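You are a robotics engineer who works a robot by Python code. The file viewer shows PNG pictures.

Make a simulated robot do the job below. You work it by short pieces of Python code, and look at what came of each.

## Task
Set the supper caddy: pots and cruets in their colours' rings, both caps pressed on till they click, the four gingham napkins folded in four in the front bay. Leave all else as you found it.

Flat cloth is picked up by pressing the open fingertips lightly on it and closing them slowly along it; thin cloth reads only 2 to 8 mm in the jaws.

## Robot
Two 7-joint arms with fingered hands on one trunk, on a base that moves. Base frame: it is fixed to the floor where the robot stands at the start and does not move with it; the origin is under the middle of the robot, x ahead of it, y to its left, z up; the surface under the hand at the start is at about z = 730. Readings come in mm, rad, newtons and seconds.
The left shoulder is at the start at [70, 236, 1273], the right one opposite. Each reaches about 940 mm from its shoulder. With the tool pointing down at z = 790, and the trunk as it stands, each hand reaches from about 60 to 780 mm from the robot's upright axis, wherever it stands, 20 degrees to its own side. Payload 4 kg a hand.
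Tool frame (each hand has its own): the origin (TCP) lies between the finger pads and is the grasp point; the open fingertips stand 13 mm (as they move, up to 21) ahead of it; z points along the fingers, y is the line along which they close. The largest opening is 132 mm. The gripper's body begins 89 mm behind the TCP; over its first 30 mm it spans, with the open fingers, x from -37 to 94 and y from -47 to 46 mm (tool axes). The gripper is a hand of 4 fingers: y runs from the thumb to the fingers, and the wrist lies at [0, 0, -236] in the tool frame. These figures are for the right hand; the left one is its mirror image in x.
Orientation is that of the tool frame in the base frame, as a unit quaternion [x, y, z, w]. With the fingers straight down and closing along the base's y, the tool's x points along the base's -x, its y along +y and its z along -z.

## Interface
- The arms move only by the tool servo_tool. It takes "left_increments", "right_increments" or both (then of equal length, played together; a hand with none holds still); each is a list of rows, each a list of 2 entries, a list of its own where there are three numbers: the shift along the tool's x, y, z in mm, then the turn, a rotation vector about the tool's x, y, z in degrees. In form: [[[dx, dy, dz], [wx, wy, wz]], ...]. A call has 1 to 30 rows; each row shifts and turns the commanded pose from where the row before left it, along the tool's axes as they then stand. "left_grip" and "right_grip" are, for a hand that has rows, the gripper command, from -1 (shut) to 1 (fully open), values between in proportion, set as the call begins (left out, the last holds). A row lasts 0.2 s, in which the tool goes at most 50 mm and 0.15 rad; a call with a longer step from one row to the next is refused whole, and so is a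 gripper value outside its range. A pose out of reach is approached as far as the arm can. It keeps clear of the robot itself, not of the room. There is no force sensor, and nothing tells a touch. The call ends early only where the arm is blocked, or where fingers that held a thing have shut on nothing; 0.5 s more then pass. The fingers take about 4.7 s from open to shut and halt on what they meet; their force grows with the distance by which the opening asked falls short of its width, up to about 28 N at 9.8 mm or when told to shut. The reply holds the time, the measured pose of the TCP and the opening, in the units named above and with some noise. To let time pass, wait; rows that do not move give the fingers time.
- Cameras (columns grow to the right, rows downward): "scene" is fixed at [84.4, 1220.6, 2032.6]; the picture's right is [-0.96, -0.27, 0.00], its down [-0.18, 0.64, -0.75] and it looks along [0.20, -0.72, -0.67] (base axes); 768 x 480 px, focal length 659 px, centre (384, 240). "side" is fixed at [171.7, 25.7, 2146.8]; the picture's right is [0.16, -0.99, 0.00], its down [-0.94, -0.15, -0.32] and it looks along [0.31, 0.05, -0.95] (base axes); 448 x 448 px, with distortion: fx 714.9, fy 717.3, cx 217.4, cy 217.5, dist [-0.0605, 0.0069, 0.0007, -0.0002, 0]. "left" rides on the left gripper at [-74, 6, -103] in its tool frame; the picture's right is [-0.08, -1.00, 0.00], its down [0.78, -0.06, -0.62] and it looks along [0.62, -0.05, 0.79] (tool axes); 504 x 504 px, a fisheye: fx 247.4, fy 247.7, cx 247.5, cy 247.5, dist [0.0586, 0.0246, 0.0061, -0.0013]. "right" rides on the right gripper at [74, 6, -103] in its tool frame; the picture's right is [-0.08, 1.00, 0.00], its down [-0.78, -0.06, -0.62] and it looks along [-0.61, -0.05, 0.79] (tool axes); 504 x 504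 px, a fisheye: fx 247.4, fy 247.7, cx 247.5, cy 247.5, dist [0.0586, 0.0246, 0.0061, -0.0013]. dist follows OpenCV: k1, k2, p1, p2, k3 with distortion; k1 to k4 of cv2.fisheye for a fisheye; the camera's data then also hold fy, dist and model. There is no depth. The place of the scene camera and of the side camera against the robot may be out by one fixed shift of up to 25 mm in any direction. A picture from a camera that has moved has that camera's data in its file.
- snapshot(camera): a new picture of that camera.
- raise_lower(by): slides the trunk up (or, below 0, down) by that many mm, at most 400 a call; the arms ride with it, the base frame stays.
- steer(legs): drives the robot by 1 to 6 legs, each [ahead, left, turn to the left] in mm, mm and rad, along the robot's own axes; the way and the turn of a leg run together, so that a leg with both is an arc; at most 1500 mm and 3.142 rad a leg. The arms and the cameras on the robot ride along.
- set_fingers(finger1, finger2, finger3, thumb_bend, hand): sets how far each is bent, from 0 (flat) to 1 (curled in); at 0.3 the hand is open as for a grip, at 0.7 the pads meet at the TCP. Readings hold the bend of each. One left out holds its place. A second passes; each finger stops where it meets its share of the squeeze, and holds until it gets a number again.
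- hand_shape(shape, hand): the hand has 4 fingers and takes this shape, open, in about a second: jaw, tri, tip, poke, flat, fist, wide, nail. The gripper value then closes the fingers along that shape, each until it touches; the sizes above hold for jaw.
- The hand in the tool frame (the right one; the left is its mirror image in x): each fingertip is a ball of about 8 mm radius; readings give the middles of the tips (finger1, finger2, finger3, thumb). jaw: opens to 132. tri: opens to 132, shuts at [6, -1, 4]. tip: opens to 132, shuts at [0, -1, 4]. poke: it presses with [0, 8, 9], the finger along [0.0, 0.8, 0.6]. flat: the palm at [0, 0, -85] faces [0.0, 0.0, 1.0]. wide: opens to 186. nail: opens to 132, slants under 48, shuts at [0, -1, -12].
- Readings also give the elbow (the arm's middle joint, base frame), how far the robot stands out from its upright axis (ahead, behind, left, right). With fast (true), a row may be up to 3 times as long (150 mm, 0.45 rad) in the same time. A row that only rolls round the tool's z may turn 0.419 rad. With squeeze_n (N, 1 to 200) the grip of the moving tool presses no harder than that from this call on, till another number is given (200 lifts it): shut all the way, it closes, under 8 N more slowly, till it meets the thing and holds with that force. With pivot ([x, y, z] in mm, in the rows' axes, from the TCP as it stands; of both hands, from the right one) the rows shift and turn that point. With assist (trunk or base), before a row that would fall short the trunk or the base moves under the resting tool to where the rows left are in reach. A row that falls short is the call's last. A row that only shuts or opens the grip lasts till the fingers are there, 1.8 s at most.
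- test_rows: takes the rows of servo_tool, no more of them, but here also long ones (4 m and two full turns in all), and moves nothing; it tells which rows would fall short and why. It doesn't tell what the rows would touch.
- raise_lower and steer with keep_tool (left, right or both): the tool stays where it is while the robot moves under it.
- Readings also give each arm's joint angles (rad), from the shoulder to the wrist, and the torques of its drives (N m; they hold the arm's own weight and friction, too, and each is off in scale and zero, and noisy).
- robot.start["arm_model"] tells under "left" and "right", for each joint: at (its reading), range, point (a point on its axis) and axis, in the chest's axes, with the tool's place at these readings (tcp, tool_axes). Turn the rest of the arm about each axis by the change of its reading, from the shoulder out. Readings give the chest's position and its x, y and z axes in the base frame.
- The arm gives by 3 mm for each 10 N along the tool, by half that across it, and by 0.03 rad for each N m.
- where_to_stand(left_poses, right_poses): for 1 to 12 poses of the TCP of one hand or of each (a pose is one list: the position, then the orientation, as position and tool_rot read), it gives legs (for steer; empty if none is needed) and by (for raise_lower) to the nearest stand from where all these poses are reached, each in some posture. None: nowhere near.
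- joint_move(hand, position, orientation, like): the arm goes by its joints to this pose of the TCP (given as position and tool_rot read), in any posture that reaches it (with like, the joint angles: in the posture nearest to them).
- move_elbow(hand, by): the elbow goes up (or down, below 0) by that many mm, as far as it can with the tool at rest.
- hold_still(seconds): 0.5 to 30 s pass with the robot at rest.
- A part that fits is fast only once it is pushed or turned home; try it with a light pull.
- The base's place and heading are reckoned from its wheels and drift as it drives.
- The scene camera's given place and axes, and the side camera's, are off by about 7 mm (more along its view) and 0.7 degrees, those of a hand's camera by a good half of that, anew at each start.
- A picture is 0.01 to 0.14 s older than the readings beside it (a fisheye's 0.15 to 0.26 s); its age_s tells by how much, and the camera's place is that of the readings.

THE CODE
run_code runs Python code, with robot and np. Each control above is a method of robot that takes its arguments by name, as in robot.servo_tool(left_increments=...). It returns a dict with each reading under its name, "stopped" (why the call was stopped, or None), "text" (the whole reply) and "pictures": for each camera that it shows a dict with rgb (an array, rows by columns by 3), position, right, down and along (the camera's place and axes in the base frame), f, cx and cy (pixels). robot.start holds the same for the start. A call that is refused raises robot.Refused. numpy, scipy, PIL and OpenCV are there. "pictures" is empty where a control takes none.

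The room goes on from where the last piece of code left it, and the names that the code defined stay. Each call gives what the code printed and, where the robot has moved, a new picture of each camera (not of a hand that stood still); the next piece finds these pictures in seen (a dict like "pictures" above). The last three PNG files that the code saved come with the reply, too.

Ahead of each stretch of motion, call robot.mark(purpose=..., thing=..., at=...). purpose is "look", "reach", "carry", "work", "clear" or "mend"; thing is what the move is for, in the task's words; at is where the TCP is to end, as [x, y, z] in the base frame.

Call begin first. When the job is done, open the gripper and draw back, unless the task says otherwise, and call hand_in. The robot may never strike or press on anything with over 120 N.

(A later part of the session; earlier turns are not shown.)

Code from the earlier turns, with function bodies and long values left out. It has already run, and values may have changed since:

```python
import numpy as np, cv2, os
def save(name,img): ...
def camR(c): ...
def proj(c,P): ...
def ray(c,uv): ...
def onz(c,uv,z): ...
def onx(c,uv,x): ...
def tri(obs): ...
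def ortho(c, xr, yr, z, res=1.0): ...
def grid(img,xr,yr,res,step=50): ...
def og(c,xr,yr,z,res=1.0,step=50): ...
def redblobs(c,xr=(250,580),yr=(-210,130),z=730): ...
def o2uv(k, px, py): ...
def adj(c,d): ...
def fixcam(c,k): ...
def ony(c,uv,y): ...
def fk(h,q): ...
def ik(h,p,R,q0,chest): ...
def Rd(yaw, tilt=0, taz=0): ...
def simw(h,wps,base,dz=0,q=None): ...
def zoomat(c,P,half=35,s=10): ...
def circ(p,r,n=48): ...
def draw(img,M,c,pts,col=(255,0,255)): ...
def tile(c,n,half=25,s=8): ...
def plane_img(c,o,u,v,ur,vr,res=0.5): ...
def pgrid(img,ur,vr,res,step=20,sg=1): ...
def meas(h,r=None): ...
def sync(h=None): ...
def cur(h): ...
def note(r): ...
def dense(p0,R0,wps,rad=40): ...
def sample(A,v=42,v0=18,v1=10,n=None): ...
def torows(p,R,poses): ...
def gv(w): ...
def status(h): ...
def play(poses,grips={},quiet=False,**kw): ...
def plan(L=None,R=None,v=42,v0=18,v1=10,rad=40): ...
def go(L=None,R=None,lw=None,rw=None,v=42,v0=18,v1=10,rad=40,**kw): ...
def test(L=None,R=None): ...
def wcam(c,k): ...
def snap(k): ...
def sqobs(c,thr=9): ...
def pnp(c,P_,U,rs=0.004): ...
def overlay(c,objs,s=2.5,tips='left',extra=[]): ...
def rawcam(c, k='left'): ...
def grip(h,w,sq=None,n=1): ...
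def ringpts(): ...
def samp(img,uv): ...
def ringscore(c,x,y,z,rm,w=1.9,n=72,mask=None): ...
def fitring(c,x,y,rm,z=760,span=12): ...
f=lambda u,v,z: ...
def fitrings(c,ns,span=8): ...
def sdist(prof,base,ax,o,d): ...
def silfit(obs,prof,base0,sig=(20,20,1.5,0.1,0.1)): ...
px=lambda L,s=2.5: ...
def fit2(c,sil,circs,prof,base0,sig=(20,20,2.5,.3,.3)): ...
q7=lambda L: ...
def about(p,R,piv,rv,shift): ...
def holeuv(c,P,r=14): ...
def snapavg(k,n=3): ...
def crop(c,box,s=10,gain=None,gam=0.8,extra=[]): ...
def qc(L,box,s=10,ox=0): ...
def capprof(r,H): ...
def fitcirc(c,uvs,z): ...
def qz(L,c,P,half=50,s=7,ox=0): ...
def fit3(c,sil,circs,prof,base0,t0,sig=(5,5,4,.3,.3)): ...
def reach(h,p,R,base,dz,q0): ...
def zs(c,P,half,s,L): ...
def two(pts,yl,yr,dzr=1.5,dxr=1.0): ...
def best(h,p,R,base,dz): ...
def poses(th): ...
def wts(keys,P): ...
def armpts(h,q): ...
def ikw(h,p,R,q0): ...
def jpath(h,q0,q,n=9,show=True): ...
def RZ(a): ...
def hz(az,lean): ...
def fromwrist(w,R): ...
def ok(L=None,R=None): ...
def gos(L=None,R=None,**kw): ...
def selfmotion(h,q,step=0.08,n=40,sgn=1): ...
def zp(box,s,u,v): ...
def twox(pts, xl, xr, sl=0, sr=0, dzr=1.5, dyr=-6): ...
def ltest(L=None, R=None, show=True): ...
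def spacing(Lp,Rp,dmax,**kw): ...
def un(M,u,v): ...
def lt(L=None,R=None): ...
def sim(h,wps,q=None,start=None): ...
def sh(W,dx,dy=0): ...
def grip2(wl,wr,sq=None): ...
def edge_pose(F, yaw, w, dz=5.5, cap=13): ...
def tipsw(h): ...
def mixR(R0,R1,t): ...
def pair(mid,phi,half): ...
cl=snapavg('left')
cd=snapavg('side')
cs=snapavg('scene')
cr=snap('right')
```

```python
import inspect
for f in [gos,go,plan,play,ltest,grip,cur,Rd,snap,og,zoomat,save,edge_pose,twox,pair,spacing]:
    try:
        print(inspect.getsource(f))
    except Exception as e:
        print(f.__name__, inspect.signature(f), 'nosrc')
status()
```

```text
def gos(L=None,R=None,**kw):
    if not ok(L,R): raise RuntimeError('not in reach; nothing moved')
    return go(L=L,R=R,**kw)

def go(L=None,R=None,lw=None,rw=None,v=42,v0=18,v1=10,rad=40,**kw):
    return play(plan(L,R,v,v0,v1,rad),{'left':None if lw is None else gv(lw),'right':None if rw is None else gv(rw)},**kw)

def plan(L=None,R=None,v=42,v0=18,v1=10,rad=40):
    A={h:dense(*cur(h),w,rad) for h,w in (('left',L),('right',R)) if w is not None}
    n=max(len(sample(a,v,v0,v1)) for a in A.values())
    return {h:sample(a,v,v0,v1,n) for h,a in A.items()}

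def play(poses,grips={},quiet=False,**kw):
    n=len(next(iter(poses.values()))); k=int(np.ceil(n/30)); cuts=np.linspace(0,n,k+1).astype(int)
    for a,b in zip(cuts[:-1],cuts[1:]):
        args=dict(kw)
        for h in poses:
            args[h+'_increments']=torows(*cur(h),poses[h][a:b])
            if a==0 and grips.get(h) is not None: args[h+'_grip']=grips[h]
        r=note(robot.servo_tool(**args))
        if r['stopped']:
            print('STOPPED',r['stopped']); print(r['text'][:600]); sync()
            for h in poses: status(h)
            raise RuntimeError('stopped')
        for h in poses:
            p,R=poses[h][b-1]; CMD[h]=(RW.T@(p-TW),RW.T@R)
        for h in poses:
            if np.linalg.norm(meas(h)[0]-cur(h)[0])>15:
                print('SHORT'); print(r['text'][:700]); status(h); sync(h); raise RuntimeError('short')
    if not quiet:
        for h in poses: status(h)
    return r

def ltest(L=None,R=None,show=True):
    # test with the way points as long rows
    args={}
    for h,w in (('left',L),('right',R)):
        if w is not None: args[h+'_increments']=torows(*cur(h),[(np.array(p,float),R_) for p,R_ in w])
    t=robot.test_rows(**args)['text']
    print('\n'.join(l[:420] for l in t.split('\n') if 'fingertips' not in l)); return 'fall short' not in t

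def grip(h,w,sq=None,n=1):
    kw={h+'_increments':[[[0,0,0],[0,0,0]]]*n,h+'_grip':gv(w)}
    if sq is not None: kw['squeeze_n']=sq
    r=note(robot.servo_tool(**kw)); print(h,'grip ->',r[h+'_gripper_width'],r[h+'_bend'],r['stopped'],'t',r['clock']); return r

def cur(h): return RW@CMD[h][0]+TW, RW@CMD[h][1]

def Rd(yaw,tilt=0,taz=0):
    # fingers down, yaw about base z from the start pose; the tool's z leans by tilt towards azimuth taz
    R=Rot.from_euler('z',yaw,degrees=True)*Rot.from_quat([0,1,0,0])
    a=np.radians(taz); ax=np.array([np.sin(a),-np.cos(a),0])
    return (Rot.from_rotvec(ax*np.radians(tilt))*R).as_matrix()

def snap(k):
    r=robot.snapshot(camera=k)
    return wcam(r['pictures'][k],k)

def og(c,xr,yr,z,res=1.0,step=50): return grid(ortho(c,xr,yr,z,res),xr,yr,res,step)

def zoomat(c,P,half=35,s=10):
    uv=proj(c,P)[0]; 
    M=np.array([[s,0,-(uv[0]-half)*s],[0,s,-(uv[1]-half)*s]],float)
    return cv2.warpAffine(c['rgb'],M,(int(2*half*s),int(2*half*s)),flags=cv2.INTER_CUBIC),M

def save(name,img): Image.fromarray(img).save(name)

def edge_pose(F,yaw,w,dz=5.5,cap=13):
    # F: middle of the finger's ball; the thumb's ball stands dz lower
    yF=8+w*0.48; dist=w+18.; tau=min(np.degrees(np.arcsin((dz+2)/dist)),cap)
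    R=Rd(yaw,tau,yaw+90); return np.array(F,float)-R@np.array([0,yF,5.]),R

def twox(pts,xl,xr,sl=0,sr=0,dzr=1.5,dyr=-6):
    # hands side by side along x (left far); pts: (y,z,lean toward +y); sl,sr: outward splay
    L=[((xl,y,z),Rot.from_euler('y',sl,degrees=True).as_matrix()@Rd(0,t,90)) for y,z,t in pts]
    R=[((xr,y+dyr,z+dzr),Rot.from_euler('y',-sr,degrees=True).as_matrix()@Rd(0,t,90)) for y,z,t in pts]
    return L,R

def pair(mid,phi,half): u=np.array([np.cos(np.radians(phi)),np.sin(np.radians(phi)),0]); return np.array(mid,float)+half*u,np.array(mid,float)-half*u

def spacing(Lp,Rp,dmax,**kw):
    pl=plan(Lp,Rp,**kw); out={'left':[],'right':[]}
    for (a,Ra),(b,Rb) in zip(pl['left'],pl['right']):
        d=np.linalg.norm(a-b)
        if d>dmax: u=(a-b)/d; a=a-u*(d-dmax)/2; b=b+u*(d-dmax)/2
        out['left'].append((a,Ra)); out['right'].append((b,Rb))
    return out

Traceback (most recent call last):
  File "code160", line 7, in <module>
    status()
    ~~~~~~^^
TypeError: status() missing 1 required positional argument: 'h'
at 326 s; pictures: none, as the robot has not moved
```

```python
status('left'); status('right')
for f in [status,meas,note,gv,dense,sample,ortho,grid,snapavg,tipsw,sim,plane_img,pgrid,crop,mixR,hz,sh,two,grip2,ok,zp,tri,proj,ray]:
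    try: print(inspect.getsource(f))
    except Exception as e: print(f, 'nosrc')
cs={k:snap(k) for k in ['scene','side','left','right']}
save('a.png',np.hstack([cs['left']['rgb'],cs['right']['rgb']]))
save('b.png',cv2.resize(cs['scene']['rgb'],None,fx=2,fy=2,interpolation=cv2.INTER_CUBIC))
save('c.png',cv2.resize(cs['side']['rgb'],None,fx=2,fy=2,interpolation=cv2.INTER_CUBIC))
```

```text
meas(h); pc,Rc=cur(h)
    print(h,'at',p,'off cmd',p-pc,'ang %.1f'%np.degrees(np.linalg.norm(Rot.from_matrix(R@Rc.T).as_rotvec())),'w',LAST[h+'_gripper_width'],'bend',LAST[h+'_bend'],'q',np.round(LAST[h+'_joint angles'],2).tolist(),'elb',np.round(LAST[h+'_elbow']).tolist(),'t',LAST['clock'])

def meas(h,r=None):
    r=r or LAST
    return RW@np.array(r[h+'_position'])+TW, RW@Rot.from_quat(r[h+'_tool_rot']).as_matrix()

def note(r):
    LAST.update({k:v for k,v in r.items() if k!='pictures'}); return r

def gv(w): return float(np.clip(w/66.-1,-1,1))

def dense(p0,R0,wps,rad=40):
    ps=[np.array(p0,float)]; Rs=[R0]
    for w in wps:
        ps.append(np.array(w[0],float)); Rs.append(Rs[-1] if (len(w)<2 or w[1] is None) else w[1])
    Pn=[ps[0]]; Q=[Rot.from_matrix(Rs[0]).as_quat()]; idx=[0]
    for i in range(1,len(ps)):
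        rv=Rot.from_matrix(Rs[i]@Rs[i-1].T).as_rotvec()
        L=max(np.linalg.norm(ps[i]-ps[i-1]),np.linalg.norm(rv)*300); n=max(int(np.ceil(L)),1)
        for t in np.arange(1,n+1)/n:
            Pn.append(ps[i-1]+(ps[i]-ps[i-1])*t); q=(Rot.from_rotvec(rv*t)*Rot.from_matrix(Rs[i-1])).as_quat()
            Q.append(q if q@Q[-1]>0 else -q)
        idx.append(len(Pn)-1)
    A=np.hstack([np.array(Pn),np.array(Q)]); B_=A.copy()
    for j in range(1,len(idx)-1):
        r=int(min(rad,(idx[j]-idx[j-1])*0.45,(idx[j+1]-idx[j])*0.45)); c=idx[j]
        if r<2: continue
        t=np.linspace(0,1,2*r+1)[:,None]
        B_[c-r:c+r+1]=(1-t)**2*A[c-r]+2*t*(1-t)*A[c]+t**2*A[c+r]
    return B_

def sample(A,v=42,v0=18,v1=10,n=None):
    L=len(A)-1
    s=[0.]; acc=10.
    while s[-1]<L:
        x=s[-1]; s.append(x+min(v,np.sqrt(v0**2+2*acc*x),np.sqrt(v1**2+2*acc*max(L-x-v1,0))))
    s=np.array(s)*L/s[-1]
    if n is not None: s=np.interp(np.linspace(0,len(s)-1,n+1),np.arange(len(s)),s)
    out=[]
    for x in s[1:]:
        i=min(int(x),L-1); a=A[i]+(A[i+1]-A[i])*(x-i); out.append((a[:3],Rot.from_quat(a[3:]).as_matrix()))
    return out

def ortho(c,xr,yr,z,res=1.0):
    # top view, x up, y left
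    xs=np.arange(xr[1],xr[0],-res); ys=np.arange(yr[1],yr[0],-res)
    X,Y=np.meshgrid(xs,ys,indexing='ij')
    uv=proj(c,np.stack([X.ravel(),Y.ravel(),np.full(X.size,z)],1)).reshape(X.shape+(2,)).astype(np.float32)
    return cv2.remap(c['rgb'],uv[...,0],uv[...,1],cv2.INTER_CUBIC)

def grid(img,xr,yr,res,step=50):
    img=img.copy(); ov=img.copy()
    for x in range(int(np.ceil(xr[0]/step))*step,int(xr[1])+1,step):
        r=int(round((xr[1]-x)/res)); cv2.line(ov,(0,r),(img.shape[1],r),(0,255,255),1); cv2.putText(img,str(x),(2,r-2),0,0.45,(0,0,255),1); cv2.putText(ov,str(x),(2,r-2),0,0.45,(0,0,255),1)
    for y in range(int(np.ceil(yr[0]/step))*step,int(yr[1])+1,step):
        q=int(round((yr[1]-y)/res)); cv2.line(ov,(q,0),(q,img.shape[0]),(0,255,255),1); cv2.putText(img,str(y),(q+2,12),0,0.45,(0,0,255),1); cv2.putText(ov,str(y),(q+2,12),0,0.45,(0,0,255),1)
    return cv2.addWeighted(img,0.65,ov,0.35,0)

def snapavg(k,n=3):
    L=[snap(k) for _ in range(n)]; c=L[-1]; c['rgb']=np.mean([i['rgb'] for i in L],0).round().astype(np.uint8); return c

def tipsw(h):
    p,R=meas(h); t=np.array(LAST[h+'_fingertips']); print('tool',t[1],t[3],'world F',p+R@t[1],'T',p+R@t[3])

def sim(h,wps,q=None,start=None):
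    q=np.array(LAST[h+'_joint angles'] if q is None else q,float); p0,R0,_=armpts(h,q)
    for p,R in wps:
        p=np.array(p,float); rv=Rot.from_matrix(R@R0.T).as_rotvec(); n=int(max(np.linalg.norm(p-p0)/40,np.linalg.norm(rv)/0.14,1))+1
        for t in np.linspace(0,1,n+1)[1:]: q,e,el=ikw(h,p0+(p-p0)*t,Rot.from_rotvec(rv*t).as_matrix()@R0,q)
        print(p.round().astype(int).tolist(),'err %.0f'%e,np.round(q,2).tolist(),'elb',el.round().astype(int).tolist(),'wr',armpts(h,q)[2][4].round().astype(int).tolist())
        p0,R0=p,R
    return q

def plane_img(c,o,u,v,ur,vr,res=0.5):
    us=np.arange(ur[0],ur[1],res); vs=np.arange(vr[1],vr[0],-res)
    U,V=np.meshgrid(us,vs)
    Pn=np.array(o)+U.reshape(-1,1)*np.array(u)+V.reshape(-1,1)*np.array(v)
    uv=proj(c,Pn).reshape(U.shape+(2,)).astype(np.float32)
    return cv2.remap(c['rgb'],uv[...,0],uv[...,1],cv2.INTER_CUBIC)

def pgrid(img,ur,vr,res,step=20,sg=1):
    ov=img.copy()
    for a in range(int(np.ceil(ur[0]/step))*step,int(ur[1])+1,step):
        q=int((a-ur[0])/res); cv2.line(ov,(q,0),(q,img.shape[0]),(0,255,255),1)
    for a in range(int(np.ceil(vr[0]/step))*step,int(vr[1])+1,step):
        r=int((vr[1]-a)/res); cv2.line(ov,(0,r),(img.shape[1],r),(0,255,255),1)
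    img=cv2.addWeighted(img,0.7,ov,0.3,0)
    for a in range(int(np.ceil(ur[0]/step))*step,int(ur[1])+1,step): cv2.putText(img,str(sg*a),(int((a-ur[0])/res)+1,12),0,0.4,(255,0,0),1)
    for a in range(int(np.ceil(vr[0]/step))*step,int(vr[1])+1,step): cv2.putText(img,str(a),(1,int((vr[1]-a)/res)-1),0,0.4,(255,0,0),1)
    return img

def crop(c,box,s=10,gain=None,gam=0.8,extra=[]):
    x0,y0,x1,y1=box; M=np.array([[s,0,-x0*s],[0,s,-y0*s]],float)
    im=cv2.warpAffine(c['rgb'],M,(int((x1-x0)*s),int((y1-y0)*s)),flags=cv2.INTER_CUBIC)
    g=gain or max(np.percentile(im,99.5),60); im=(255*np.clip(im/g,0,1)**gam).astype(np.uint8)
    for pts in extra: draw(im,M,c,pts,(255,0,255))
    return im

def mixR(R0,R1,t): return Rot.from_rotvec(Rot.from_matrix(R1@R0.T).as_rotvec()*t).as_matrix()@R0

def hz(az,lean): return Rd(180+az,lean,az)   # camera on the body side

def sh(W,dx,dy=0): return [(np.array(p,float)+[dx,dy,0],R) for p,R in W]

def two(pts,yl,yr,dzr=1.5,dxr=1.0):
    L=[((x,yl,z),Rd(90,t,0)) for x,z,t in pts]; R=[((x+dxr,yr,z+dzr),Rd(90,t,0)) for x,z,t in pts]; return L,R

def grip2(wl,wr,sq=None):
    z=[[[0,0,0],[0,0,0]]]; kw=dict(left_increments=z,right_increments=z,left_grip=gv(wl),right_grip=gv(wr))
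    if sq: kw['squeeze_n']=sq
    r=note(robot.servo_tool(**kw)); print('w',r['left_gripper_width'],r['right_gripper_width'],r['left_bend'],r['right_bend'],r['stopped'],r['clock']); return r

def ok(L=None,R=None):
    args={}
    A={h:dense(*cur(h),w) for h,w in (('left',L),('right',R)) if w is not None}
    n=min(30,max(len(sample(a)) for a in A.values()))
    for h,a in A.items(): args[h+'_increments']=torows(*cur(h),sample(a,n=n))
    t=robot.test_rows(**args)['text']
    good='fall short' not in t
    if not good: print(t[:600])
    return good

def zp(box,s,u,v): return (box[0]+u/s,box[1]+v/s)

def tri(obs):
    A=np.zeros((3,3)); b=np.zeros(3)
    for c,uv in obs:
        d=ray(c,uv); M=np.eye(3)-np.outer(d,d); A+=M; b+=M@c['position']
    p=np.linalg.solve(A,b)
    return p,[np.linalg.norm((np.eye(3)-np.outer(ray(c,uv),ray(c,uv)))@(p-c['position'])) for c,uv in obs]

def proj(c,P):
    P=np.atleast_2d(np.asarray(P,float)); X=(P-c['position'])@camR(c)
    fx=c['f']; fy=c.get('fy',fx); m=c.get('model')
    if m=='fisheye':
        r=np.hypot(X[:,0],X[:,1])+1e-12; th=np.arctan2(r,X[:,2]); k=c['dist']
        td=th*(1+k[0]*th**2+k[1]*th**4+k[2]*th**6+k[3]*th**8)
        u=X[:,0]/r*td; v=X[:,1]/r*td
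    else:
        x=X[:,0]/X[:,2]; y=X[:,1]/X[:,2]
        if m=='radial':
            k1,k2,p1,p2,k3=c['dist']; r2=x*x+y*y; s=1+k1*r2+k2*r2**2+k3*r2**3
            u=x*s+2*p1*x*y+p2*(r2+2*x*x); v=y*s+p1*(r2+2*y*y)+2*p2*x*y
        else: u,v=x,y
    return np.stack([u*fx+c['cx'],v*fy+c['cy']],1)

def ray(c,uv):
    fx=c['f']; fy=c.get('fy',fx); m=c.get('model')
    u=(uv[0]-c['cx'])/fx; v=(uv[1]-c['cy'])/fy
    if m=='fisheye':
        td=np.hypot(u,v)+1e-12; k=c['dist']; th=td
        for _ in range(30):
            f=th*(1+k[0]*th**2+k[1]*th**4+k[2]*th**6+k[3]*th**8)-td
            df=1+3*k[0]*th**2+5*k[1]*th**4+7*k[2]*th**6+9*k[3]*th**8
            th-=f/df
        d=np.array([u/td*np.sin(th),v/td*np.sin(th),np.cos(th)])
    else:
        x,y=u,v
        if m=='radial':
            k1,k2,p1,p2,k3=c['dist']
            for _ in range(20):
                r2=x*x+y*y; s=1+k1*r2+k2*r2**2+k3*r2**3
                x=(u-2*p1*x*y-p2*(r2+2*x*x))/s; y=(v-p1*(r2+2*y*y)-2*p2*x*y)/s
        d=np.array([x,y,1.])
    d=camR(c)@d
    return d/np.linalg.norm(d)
at 326 s; pictures: a.png, b.png, c.png
```

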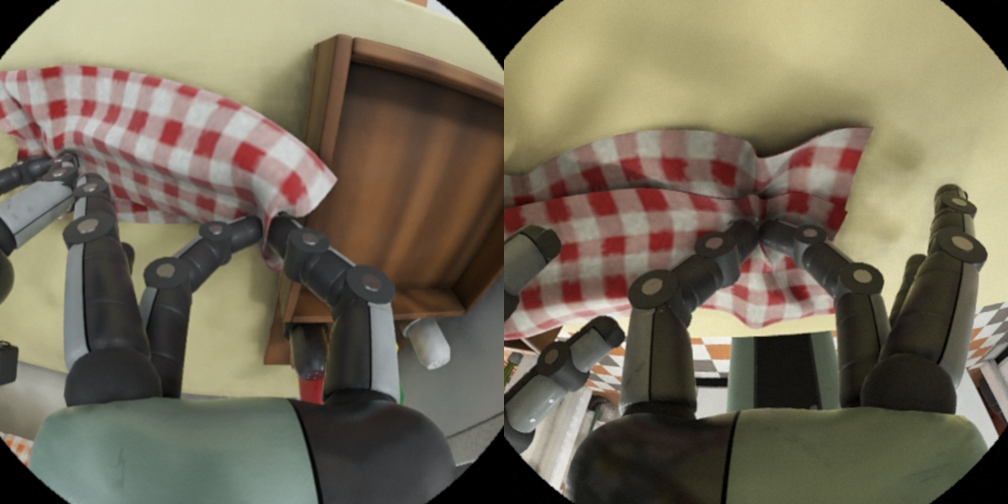

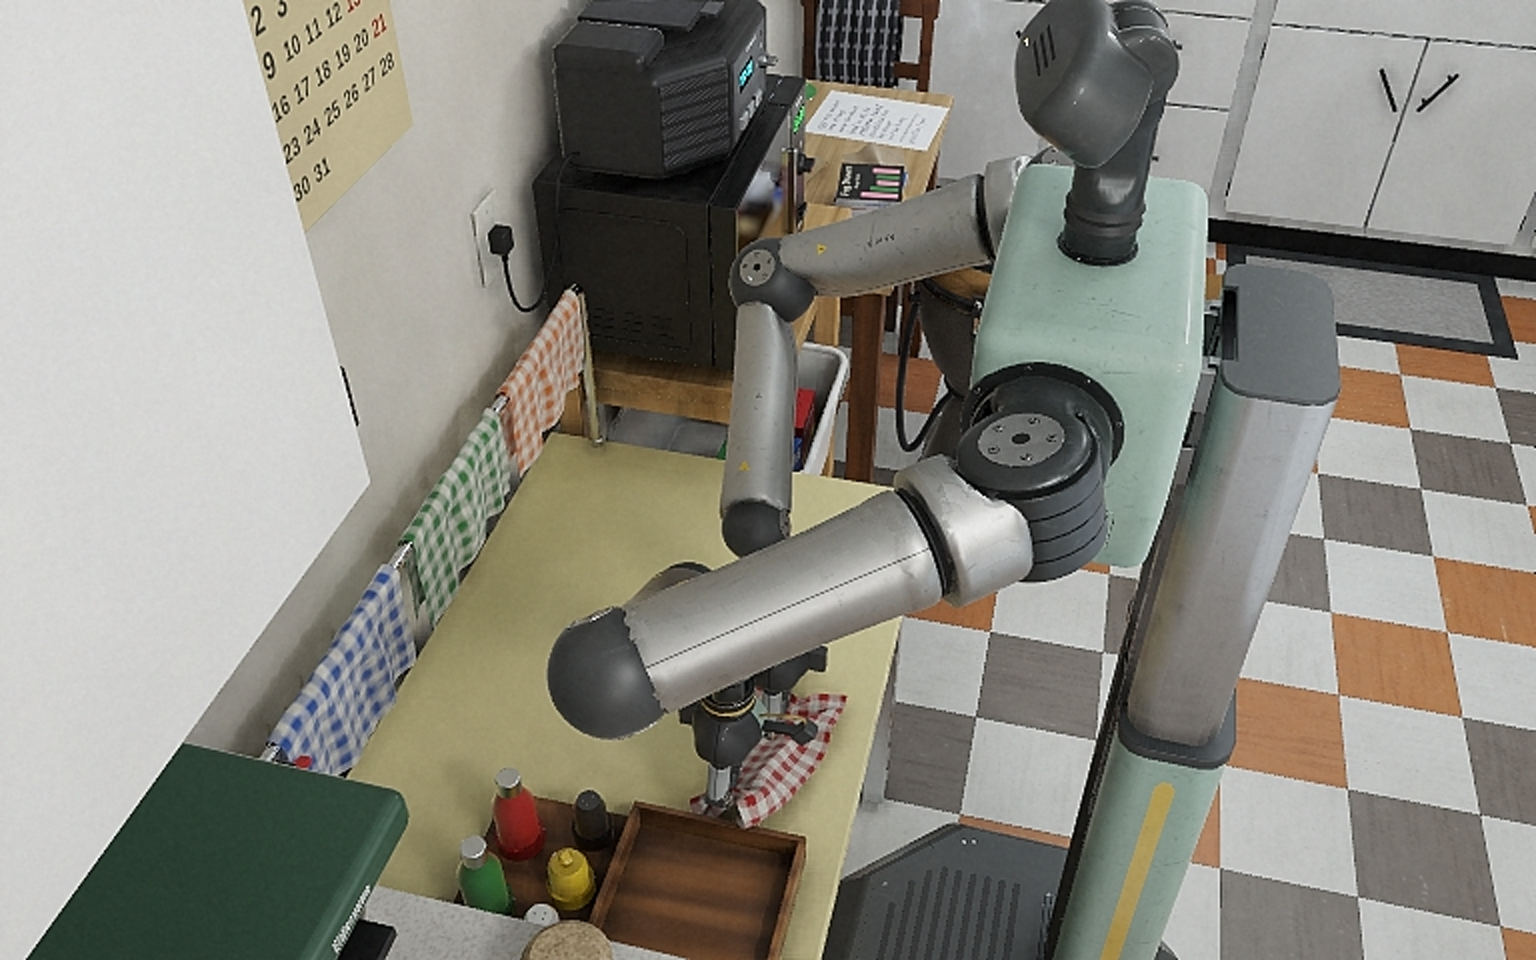

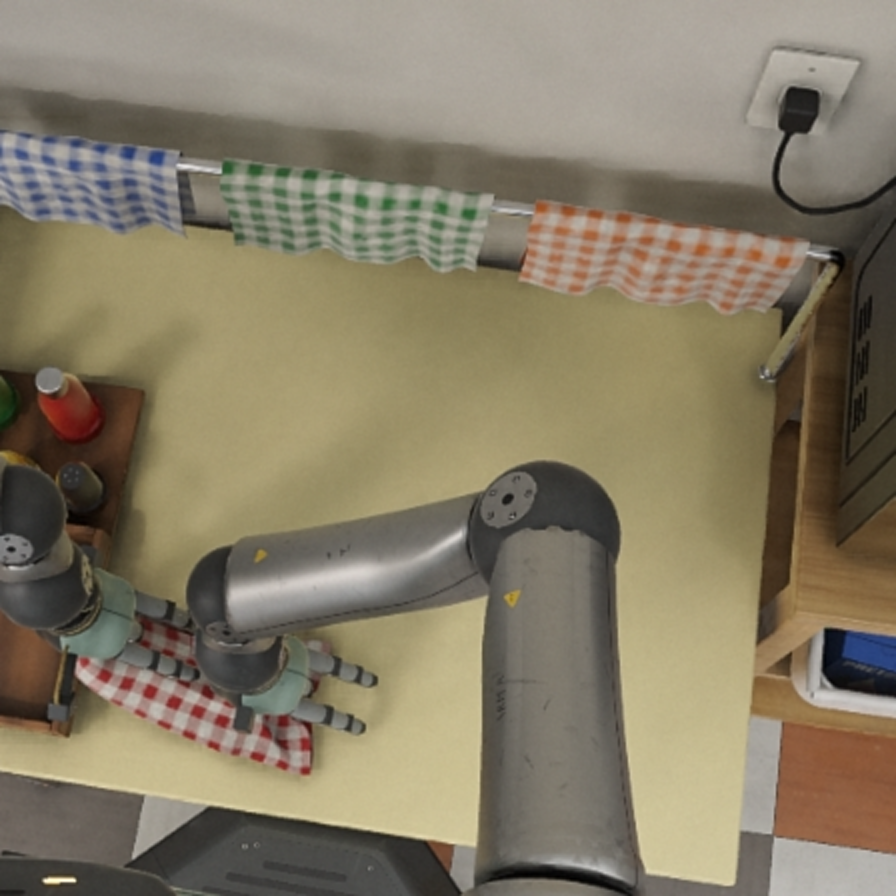

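```python
p,R=cur('right'); print(p)
robot.mark(purpose='work',thing='red napkin',at=[float(p[0]+6),float(p[1]),float(p[2]+22)])
gos(R=[(p+[6,0,22],R)],v=12,v0=8,v1=6)
cs={k:snap(k) for k in ['scene','side','left','right']}
save('a.png',cv2.resize(cs['right']['rgb'],None,fx=2,fy=2,interpolation=cv2.INTER_CUBIC))
save('b.png',cv2.resize(cs['left']['rgb'],None,fx=2,fy=2,interpolation=cv2.INTER_CUBIC))
```

```text
[356.  220.  741.5]
right at [363.4 221.7 763.8] off cmd [1.4 1.7 0.3] ang 0.2 w 0.0 bend [0.24, 0.7, 0.26, 0.7] q [1.29, -0.02, -2.21, 1.64, -0.96, -0.33, -1.49] elb [423.0, 3.0, 1238.0] t 327.1
at 327 s; pictures: scene, right, side, a.png, b.png
```

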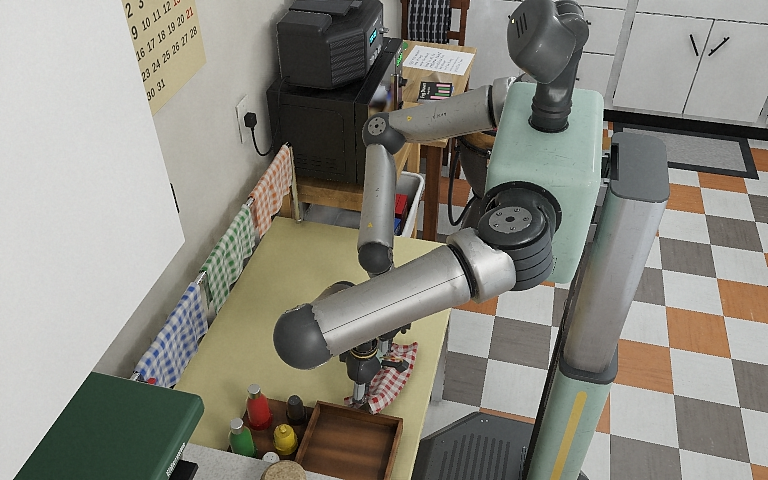

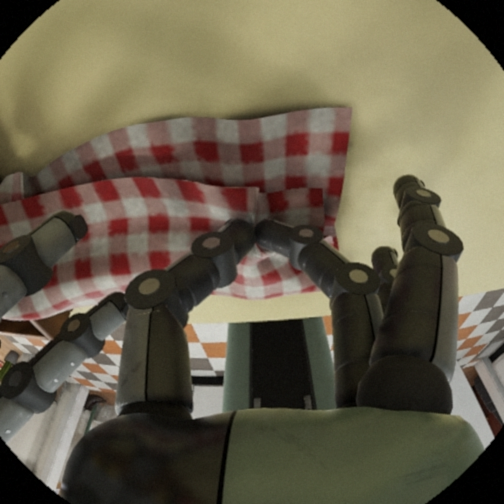

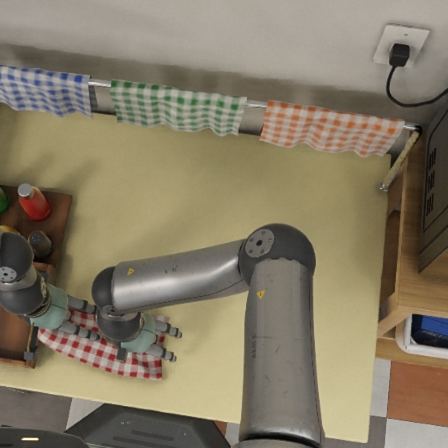

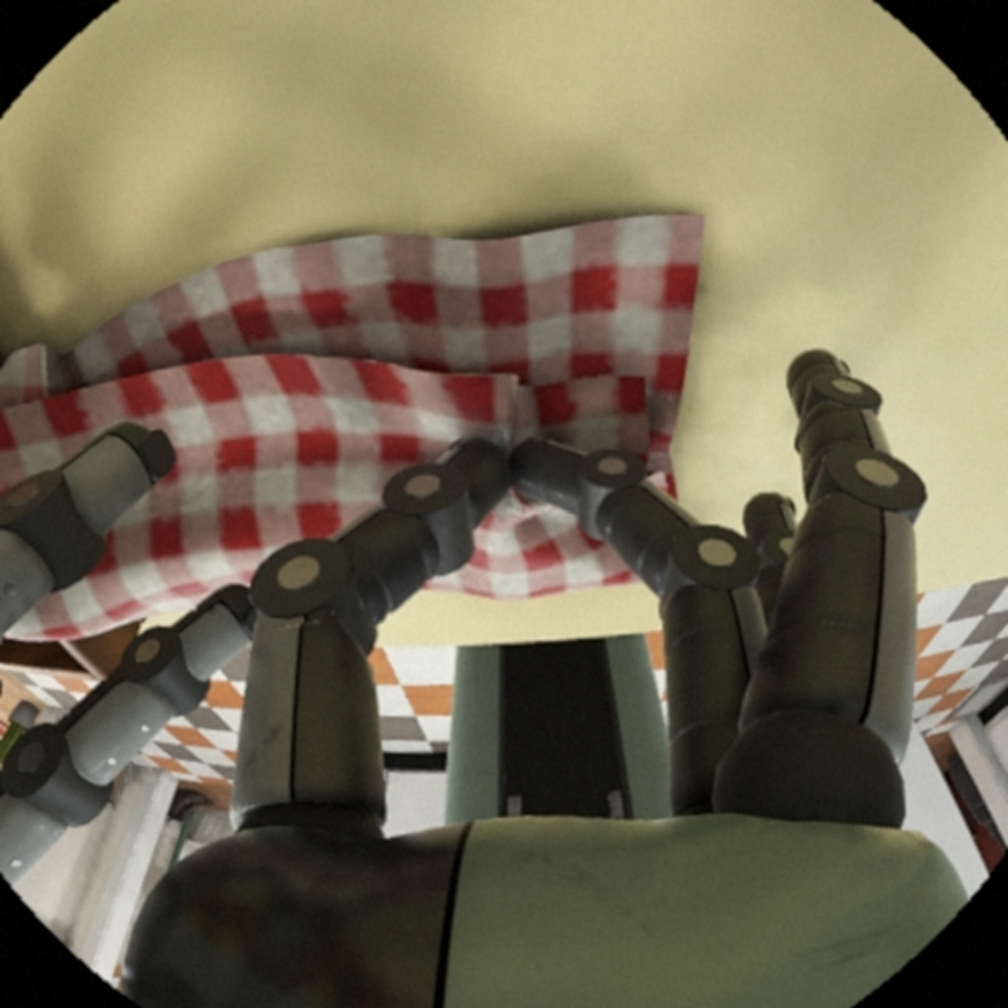

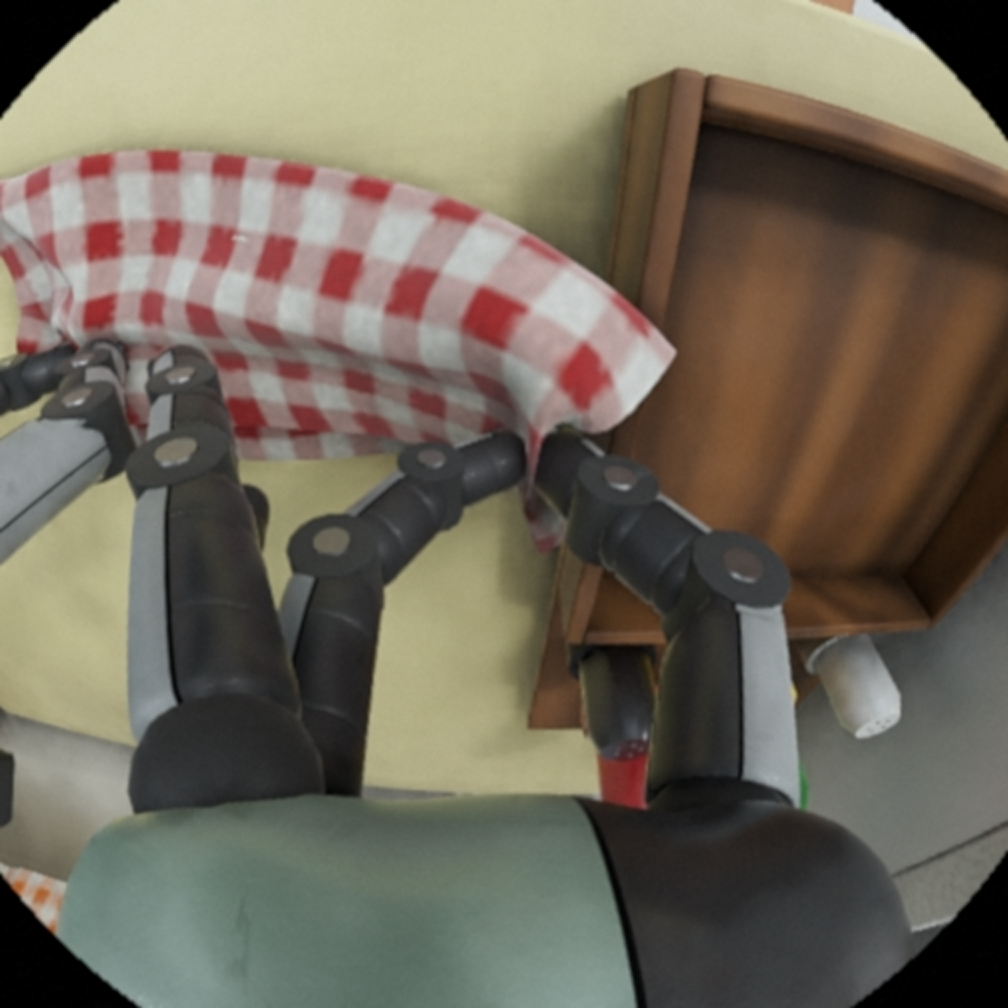

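```python
c=cs['right']
a=og(c,(230,470),(100,420),729,0.4,20)
save('a.png',a)
def atz(c,uv,z):
    d=ray(c,uv); return c['position']+d*(z-c['position'][2])/d[2]
for uv in [(703/2,215/2),(490/2,238/2),(380/2,236/2),(220/2,265/2),(672/2,470/2)]:
    print('bottom',atz(c,uv,729).round(1))
for z in (735,745,755,762):
    print(z,'top corner',atz(c,(645/2,378/2),z).round(1),'at pinch',atz(c,(515/2,375/2),z).round(1),atz(c,(280/2,355/2),z).round(1))
c=cs['left']
for z in (729,740): print([atz(c,uv,z).round(0) for uv in [(2,90),(50,77),(120,78)]])
save('b.png',og(cs['side'],(230,470),(100,420),732,0.4,20))
```

```text
bottom [421.7 161.6 729. ]
bottom [416.7 219.8 729. ]
bottom [420.4 249.1 729. ]
bottom [420.5 298.  729. ]
bottom [336.8 162.  729. ]
735 top corner [375.3 177.1 735. ] at pinch [378.3 215.6 735. ] [392. 284. 735.]
745 top corner [380.  180.1 745. ] at pinch [382.8 215.7 745. ] [395.4 278.9 745. ]
755 top corner [384.7 183.1 755. ] at pinch [387.3 215.8 755. ] [398.9 273.8 755. ]
762 top corner [388.  185.2 762. ] at pinch [390.4 215.8 762. ] [401.3 270.2 762. ]
[array([289., 190., 729.]), array([287., 239., 729.]), array([294., 295., 729.])]
[array([290., 202., 740.]), array([288., 248., 740.]), array([294., 301., 740.])]
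at 327 s; pictures: a.png, b.png
```

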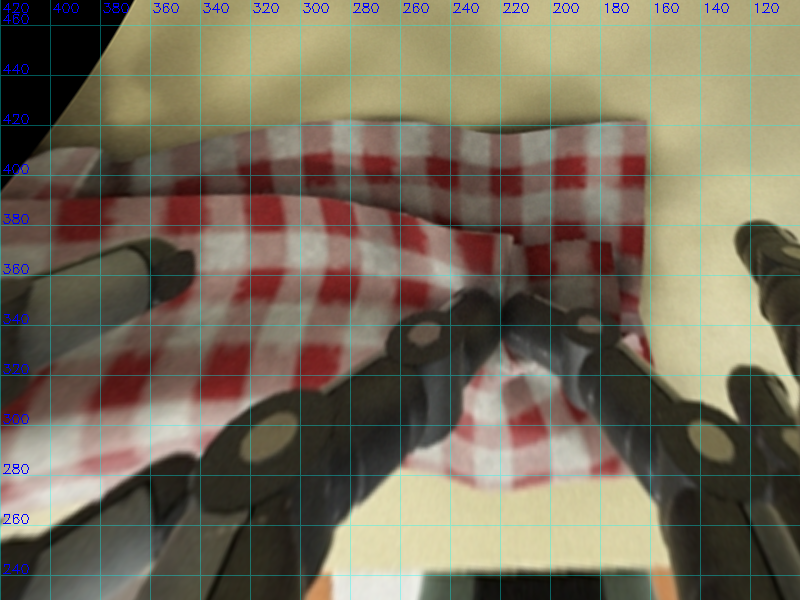

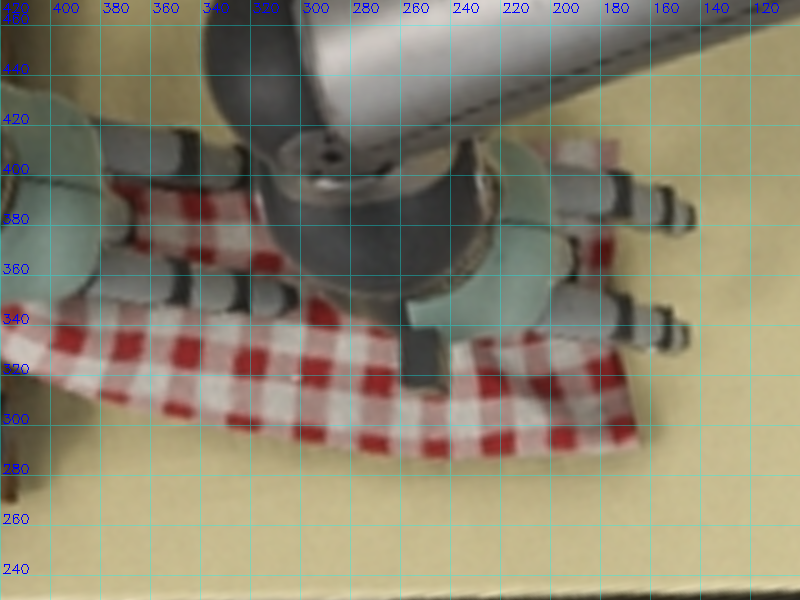

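```python
p,R=cur('right')
robot.mark(purpose='work',thing='red napkin',at=[396,218,744])
gos(R=[((384,219,762),R),((396,218,744),R)],v=12,v0=8,v1=6)
cs={k:snap(k) for k in ['right','side']}
c=cs['right']
save('a.png',og(c,(230,470),(100,420),730,0.4,20))
save('b.png',og(cs['side'],(230,470),(100,420),732,0.4,20))
```

```text
right at [396.8 219.2 744.6] off cmd [0.8 1.2 0.6] ang 0.1 w 0.0 bend [0.27, 0.7, 0.26, 0.7] q [1.27, -0.02, -2.23, 1.51, -0.9, -0.27, -1.6] elb [421.0, 3.0, 1232.0] t 328.6
at 329 s; pictures: scene, right, side, a.png, b.png
```

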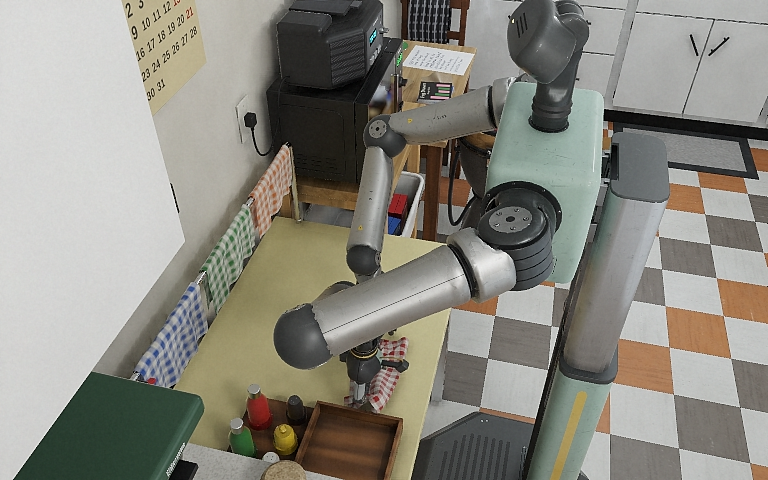

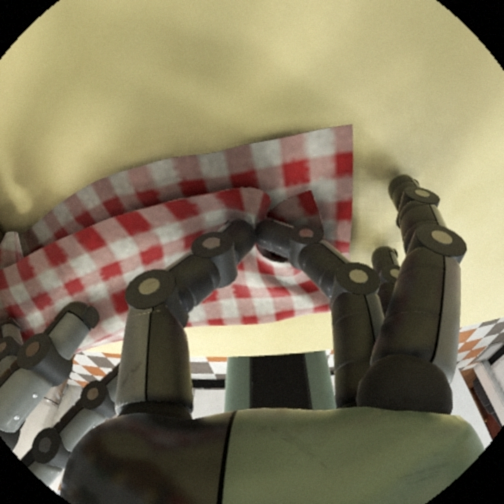

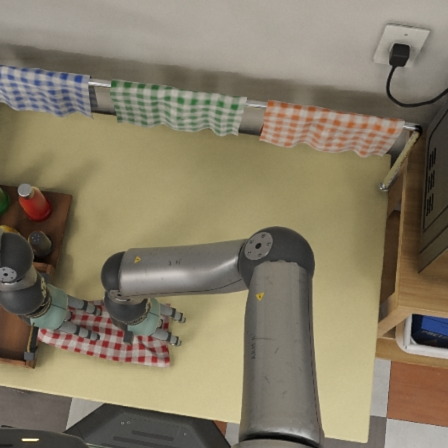

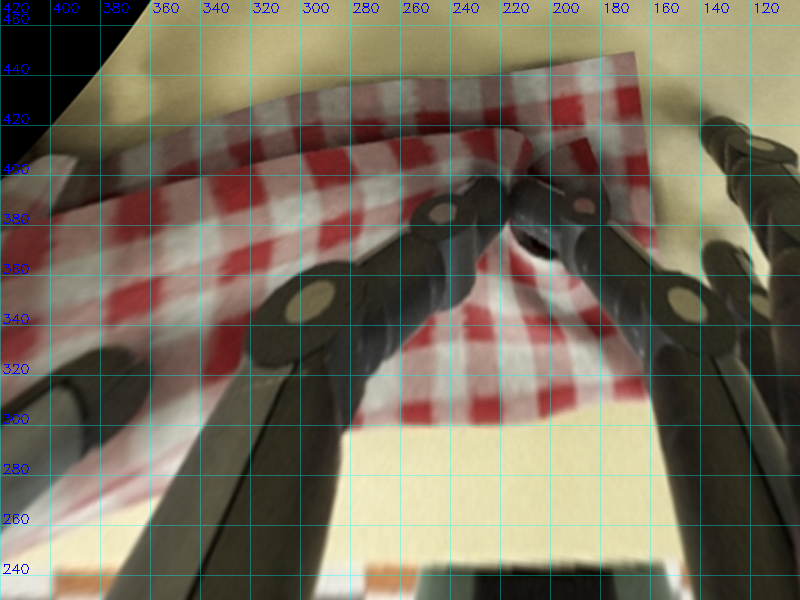

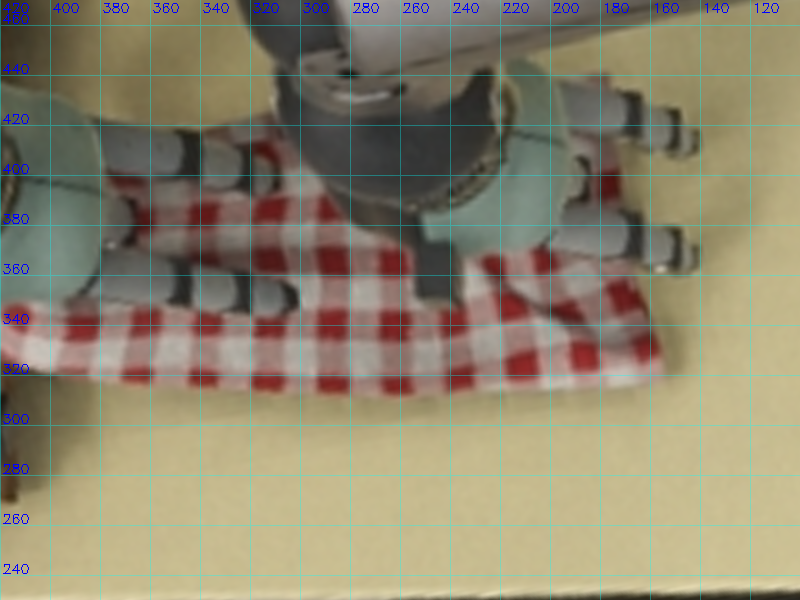

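```python
p,R=cur('right')
robot.mark(purpose='clear',thing='red napkin',at=[400,200,800])
grip('right',26)
gos(R=[((398,213,765),R),((402,196,800),R)],v=16,v0=8,v1=10)
cs={k:snap(k) for k in ['right','side']}
c=cs['right']
save('a.png',og(c,(230,470),(100,420),730,0.4,20))
save('b.png',og(cs['side'],(230,470),(100,420),732,0.4,20))
```

```text
right grip -> 26.0 [0.05, 0.67, 0.04, 0.62] None t 329.9
right at [403.2 196.6 799.7] off cmd [ 1.2  0.6 -0.3] ang 0.3 w 25.6 bend [0.01, 0.62, 0.01, 0.62] q [1.4, 0.07, -2.19, 1.7, -0.96, -0.26, -1.52] elb [435.0, -26.0, 1276.0] t 331.4
at 331 s; pictures: scene, right, side, a.png, b.png
```

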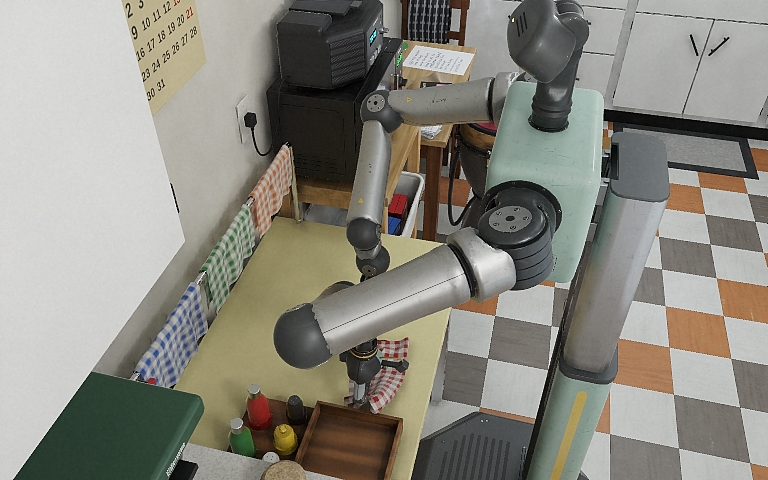

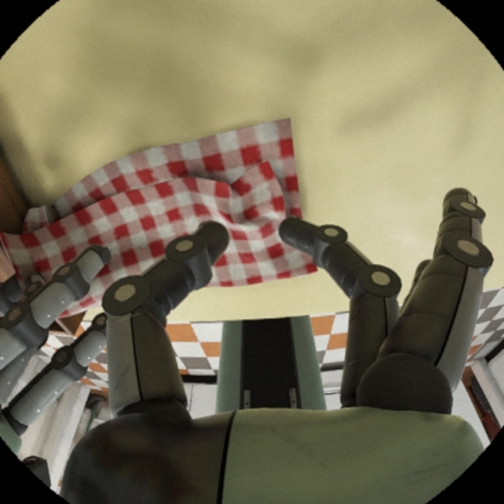

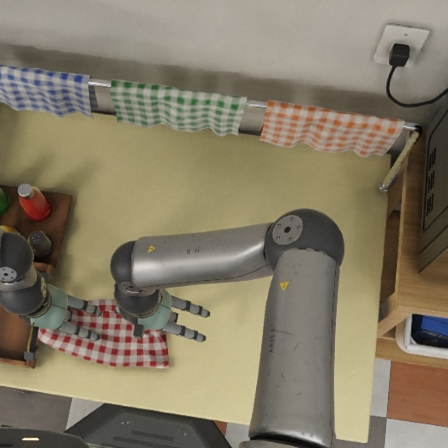

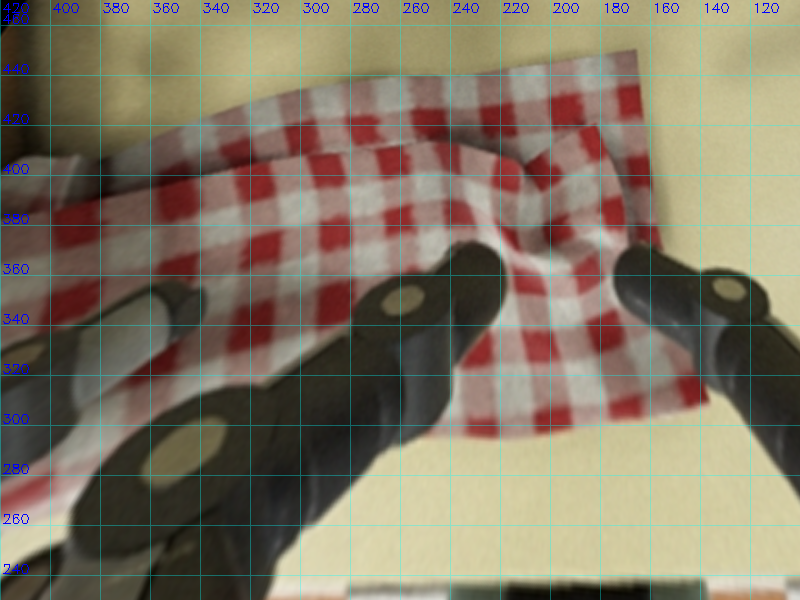

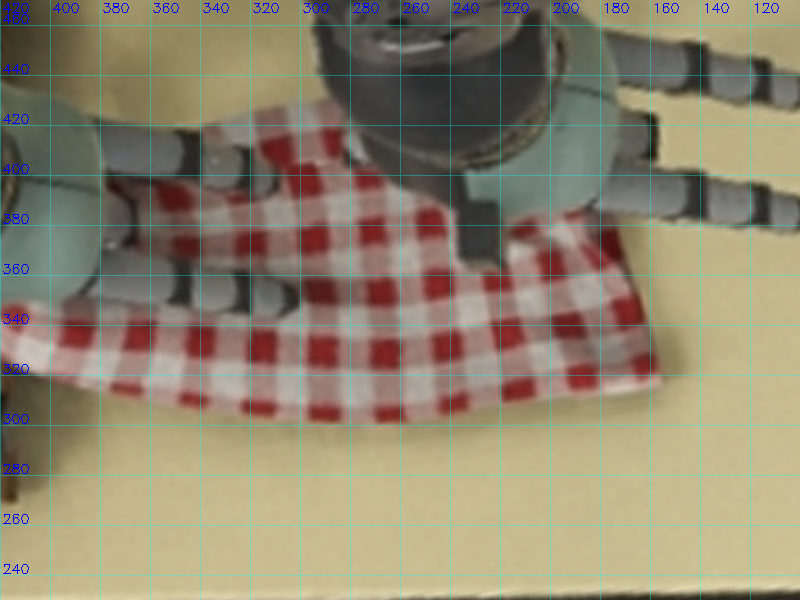

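```python
robot.mark(purpose='carry',thing='red napkin',at=[368,570,900])
gos(L=[((367,420,828),Rd(180,4,90)),((368,490,865),Rd(180,10,90)),((368,570,895),Rd(180,17,90))],v=22,v0=10,v1=8)
def look3(keys=('scene','side','left'),n=1):
    global cs
    cs={k:snapavg(k,n) for k in keys}
    return cs
look3()
save('a.png',cv2.resize(cs['left']['rgb'],None,fx=2,fy=2,interpolation=cv2.INTER_CUBIC))
save('b.png',crop(cs['scene'],(270,330,450,480),6))
save('c.png',crop(cs['side'],(0,240,160,400),6))
```

```text
left at [368.5 570.9 893.6] off cmd [ 0.5  0.9 -1.4] ang 0.1 w 0.0 bend [0.18, 0.73, 0.27, 0.66] q [1.62, 0.98, -2.26, 2.2, -1.3, -0.46, 1.22] elb [307.0, 718.0, 1343.0] t 334.7
at 335 s; pictures: scene, left, side, a.png, b.png, c.png
```

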